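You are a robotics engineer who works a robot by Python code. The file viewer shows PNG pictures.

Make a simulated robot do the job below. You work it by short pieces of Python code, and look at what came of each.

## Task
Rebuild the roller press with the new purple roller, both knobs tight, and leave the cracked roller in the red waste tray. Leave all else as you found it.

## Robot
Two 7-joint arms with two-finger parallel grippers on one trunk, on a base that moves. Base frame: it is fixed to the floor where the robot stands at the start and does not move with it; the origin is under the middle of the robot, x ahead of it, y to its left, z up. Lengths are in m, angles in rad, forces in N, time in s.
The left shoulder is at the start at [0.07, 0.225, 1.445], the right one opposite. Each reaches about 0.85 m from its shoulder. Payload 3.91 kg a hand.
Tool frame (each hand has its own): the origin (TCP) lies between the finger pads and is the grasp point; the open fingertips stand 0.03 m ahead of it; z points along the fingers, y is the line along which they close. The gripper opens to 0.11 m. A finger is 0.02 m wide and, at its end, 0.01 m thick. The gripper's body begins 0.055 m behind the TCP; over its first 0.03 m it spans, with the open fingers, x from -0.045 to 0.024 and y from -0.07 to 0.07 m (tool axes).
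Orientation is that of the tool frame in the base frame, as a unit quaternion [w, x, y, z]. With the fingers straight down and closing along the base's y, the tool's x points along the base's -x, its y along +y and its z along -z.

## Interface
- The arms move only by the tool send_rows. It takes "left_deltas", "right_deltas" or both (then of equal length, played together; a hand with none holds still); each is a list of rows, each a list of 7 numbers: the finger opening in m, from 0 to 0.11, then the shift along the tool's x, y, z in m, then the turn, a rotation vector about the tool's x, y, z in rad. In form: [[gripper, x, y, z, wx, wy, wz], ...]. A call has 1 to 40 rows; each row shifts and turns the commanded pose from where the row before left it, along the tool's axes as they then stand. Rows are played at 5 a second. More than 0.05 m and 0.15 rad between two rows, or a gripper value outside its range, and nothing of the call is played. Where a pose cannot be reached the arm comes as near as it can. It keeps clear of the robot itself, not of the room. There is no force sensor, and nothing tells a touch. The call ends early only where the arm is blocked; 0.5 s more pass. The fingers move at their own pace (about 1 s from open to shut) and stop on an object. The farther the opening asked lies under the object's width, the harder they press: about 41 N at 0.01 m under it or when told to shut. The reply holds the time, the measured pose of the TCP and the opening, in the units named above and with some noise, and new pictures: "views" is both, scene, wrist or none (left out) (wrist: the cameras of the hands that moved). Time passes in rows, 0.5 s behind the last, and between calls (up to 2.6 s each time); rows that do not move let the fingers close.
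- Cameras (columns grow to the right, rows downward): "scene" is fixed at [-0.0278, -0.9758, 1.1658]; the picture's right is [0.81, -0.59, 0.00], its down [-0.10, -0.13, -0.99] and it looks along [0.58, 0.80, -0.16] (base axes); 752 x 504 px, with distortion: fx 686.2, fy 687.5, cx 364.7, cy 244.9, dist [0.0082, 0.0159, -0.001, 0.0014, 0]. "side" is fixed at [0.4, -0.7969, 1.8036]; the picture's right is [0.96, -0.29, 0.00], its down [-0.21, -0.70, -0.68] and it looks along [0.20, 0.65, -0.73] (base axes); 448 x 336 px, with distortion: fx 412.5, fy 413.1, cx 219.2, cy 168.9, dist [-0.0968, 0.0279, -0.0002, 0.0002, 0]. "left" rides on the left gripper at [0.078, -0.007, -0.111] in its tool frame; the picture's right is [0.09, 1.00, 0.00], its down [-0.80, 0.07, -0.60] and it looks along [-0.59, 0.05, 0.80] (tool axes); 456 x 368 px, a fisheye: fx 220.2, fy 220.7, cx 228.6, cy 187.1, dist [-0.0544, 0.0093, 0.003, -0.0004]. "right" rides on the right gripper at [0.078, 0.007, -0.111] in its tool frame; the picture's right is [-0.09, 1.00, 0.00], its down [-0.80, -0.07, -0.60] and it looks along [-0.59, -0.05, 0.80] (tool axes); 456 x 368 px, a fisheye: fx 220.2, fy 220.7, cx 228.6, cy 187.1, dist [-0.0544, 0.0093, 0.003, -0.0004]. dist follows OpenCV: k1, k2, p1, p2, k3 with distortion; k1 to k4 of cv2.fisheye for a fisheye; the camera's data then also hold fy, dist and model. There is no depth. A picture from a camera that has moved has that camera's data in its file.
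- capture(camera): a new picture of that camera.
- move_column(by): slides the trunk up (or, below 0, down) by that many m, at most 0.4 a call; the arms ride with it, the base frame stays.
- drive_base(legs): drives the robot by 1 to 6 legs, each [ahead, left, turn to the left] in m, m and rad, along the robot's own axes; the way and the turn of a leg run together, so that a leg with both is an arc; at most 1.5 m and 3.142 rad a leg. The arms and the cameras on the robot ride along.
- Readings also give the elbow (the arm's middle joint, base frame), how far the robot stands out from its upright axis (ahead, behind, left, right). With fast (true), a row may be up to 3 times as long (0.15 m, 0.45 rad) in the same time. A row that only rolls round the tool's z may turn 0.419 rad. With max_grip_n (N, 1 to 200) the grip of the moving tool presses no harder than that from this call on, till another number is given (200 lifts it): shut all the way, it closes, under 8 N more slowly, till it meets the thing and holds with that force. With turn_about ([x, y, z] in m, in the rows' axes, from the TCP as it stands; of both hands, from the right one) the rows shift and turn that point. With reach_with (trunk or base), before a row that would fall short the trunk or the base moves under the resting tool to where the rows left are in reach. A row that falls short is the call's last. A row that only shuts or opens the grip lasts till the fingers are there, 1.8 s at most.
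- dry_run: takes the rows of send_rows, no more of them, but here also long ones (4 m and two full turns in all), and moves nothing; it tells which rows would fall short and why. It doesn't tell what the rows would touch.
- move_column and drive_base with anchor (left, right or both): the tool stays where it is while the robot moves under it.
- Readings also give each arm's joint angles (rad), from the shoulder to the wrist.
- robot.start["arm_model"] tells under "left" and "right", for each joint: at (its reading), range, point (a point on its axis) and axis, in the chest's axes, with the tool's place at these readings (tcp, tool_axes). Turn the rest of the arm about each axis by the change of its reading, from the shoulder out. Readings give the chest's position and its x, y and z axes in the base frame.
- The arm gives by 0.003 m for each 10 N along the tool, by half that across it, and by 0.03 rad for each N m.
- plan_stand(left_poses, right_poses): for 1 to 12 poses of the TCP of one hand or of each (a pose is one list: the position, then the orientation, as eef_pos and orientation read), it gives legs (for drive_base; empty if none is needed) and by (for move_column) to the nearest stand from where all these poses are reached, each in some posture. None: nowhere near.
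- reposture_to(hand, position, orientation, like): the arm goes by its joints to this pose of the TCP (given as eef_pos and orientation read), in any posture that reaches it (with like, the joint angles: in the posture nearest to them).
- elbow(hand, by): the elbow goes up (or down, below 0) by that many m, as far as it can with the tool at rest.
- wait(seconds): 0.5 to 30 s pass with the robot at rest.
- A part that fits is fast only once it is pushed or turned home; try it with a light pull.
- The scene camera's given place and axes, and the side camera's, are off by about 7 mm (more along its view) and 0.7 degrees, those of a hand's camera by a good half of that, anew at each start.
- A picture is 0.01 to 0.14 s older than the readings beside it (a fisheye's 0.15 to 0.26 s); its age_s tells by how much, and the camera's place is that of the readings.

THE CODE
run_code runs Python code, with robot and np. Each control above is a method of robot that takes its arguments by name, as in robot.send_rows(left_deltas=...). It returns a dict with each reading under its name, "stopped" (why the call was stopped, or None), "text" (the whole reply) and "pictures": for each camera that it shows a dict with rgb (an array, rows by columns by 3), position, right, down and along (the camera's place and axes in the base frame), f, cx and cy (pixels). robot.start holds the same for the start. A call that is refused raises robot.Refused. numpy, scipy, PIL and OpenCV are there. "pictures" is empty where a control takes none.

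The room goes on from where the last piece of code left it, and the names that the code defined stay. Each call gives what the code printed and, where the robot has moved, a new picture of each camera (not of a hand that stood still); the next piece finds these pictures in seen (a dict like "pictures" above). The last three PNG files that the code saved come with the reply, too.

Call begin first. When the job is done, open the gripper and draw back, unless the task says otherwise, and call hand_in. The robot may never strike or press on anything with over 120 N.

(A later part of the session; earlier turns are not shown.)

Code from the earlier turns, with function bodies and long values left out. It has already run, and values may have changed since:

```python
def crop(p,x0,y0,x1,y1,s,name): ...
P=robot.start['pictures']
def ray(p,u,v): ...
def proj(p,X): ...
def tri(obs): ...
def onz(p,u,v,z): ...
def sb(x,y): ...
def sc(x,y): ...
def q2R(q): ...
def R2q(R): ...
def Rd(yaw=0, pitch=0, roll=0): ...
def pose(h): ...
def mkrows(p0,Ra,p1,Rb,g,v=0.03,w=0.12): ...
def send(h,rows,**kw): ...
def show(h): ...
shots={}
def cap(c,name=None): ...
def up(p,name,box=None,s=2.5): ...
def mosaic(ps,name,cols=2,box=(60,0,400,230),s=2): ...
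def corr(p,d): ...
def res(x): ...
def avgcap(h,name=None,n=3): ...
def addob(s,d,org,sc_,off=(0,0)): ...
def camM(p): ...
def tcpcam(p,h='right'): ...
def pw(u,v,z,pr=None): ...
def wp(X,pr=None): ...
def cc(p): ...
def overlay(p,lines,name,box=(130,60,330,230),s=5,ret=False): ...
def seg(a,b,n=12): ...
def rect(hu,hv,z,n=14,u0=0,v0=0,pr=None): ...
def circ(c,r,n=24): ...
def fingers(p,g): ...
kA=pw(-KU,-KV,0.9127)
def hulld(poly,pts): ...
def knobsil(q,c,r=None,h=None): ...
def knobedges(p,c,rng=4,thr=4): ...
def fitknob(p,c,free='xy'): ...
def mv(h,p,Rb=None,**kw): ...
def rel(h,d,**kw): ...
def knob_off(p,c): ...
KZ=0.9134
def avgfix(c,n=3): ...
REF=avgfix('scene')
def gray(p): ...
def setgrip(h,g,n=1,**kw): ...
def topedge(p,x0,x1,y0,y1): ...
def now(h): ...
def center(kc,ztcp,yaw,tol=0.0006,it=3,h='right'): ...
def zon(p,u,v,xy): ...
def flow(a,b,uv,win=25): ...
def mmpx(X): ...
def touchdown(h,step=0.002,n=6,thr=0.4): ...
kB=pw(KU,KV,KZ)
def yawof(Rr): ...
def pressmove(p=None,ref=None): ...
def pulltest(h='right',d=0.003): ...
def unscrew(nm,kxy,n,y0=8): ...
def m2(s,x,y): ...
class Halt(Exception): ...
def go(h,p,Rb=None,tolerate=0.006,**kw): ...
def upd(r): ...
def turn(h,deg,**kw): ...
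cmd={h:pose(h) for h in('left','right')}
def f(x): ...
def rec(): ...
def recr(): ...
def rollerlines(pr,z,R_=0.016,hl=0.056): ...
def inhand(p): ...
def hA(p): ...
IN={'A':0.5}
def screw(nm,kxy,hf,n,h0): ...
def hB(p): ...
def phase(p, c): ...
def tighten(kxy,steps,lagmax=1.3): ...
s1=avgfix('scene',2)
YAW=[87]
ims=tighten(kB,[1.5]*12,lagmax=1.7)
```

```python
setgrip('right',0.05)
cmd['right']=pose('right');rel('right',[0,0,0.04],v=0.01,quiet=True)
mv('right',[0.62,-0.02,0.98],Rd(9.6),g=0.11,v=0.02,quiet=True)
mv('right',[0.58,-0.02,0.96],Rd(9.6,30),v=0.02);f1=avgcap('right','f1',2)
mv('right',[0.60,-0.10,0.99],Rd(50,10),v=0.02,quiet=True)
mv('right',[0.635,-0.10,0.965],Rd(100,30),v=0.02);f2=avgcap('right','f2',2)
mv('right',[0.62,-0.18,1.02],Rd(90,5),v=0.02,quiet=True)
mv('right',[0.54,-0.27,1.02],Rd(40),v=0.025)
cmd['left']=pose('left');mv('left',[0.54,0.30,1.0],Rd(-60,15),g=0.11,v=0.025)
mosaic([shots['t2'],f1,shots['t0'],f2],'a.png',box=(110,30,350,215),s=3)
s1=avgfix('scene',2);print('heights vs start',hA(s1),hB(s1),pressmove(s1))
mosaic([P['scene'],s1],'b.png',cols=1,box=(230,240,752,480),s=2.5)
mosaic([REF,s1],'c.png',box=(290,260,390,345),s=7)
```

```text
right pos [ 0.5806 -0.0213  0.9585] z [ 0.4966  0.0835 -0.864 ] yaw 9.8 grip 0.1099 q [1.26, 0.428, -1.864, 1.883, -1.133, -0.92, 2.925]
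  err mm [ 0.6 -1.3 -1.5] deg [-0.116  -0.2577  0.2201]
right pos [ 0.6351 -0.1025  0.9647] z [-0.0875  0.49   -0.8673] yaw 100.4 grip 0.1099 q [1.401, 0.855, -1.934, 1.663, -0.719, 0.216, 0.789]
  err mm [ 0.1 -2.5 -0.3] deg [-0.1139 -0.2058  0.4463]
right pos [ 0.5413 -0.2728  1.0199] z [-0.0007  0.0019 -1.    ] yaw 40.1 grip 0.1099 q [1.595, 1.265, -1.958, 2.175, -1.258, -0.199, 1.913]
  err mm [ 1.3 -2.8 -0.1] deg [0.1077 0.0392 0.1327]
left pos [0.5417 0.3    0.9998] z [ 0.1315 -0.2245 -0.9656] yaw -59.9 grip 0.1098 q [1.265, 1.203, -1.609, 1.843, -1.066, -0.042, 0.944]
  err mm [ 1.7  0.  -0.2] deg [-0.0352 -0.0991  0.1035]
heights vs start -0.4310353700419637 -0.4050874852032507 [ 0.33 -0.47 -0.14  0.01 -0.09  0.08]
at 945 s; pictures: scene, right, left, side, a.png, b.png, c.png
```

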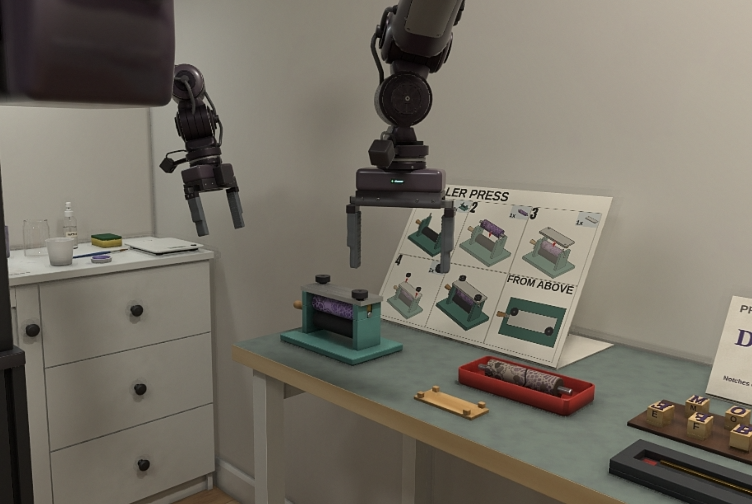

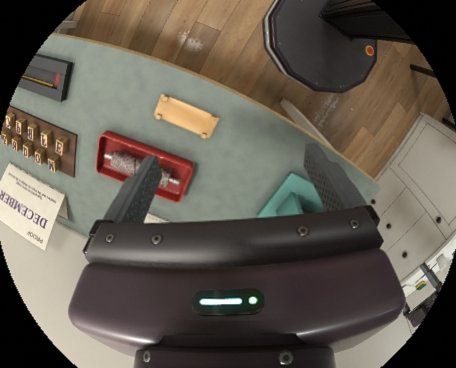

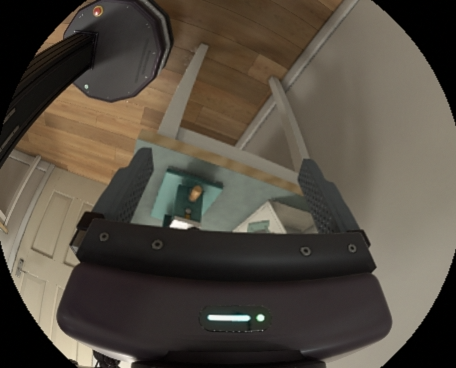

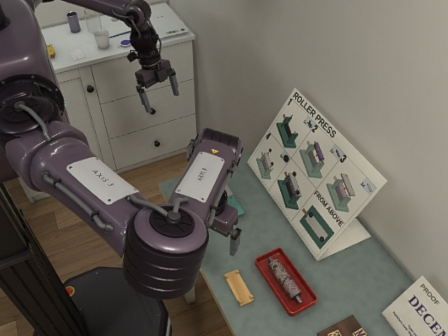

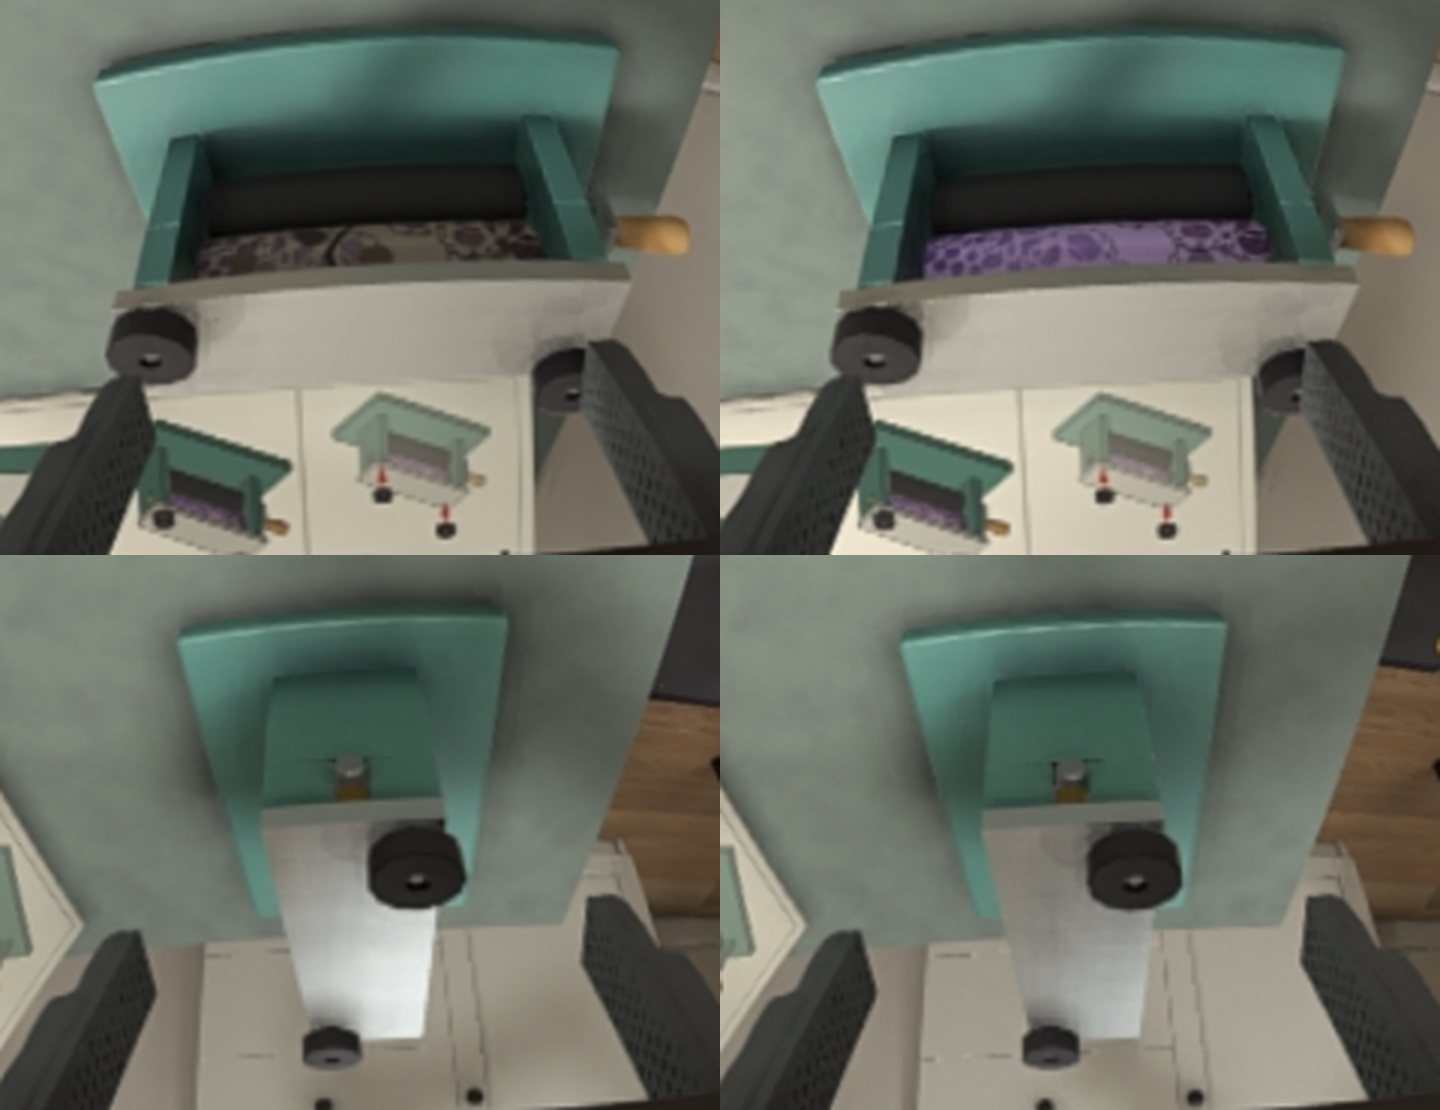

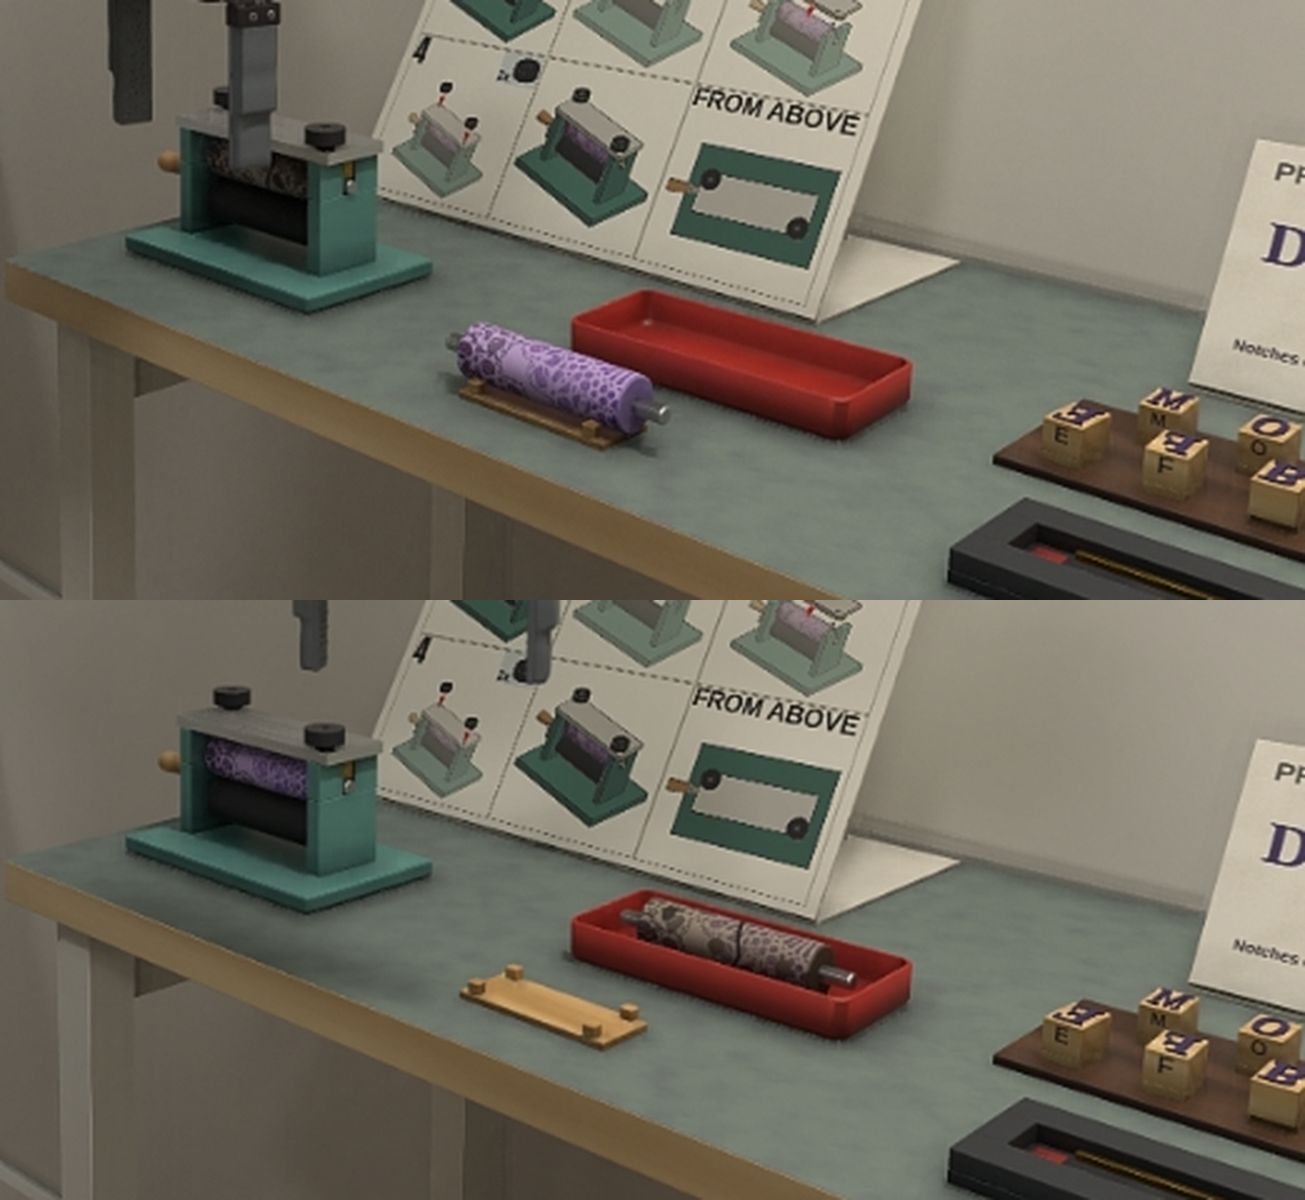

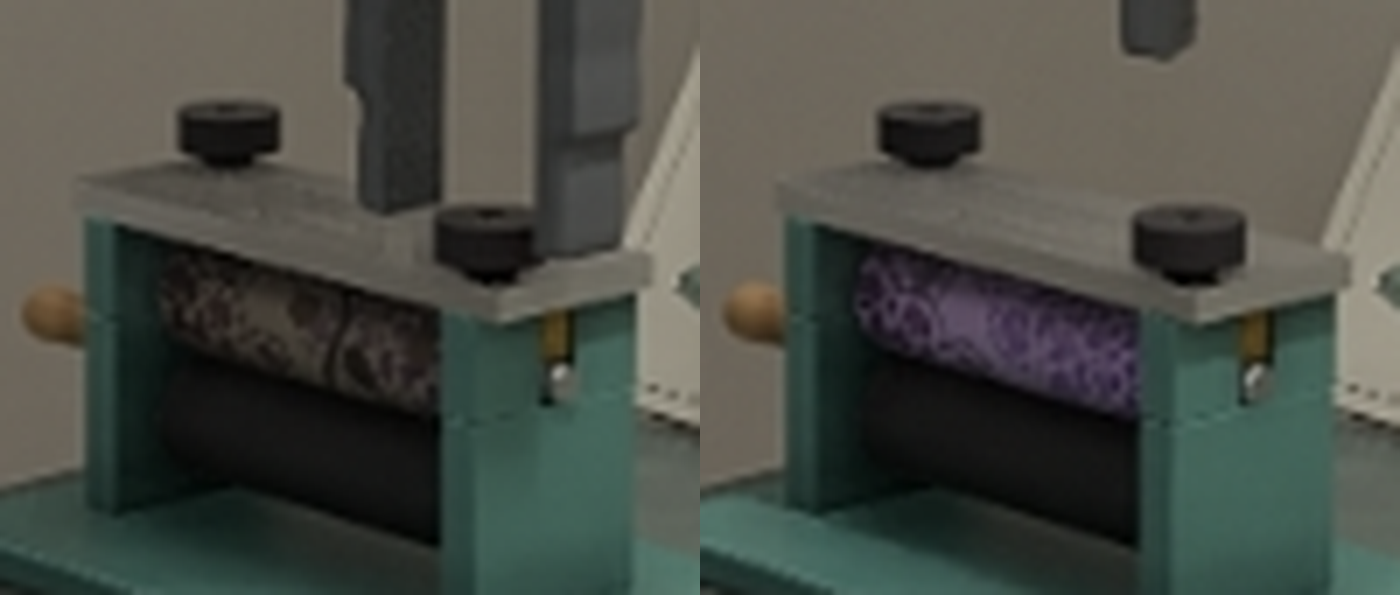

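Request:
hand_in()

```text
Handed in.
```

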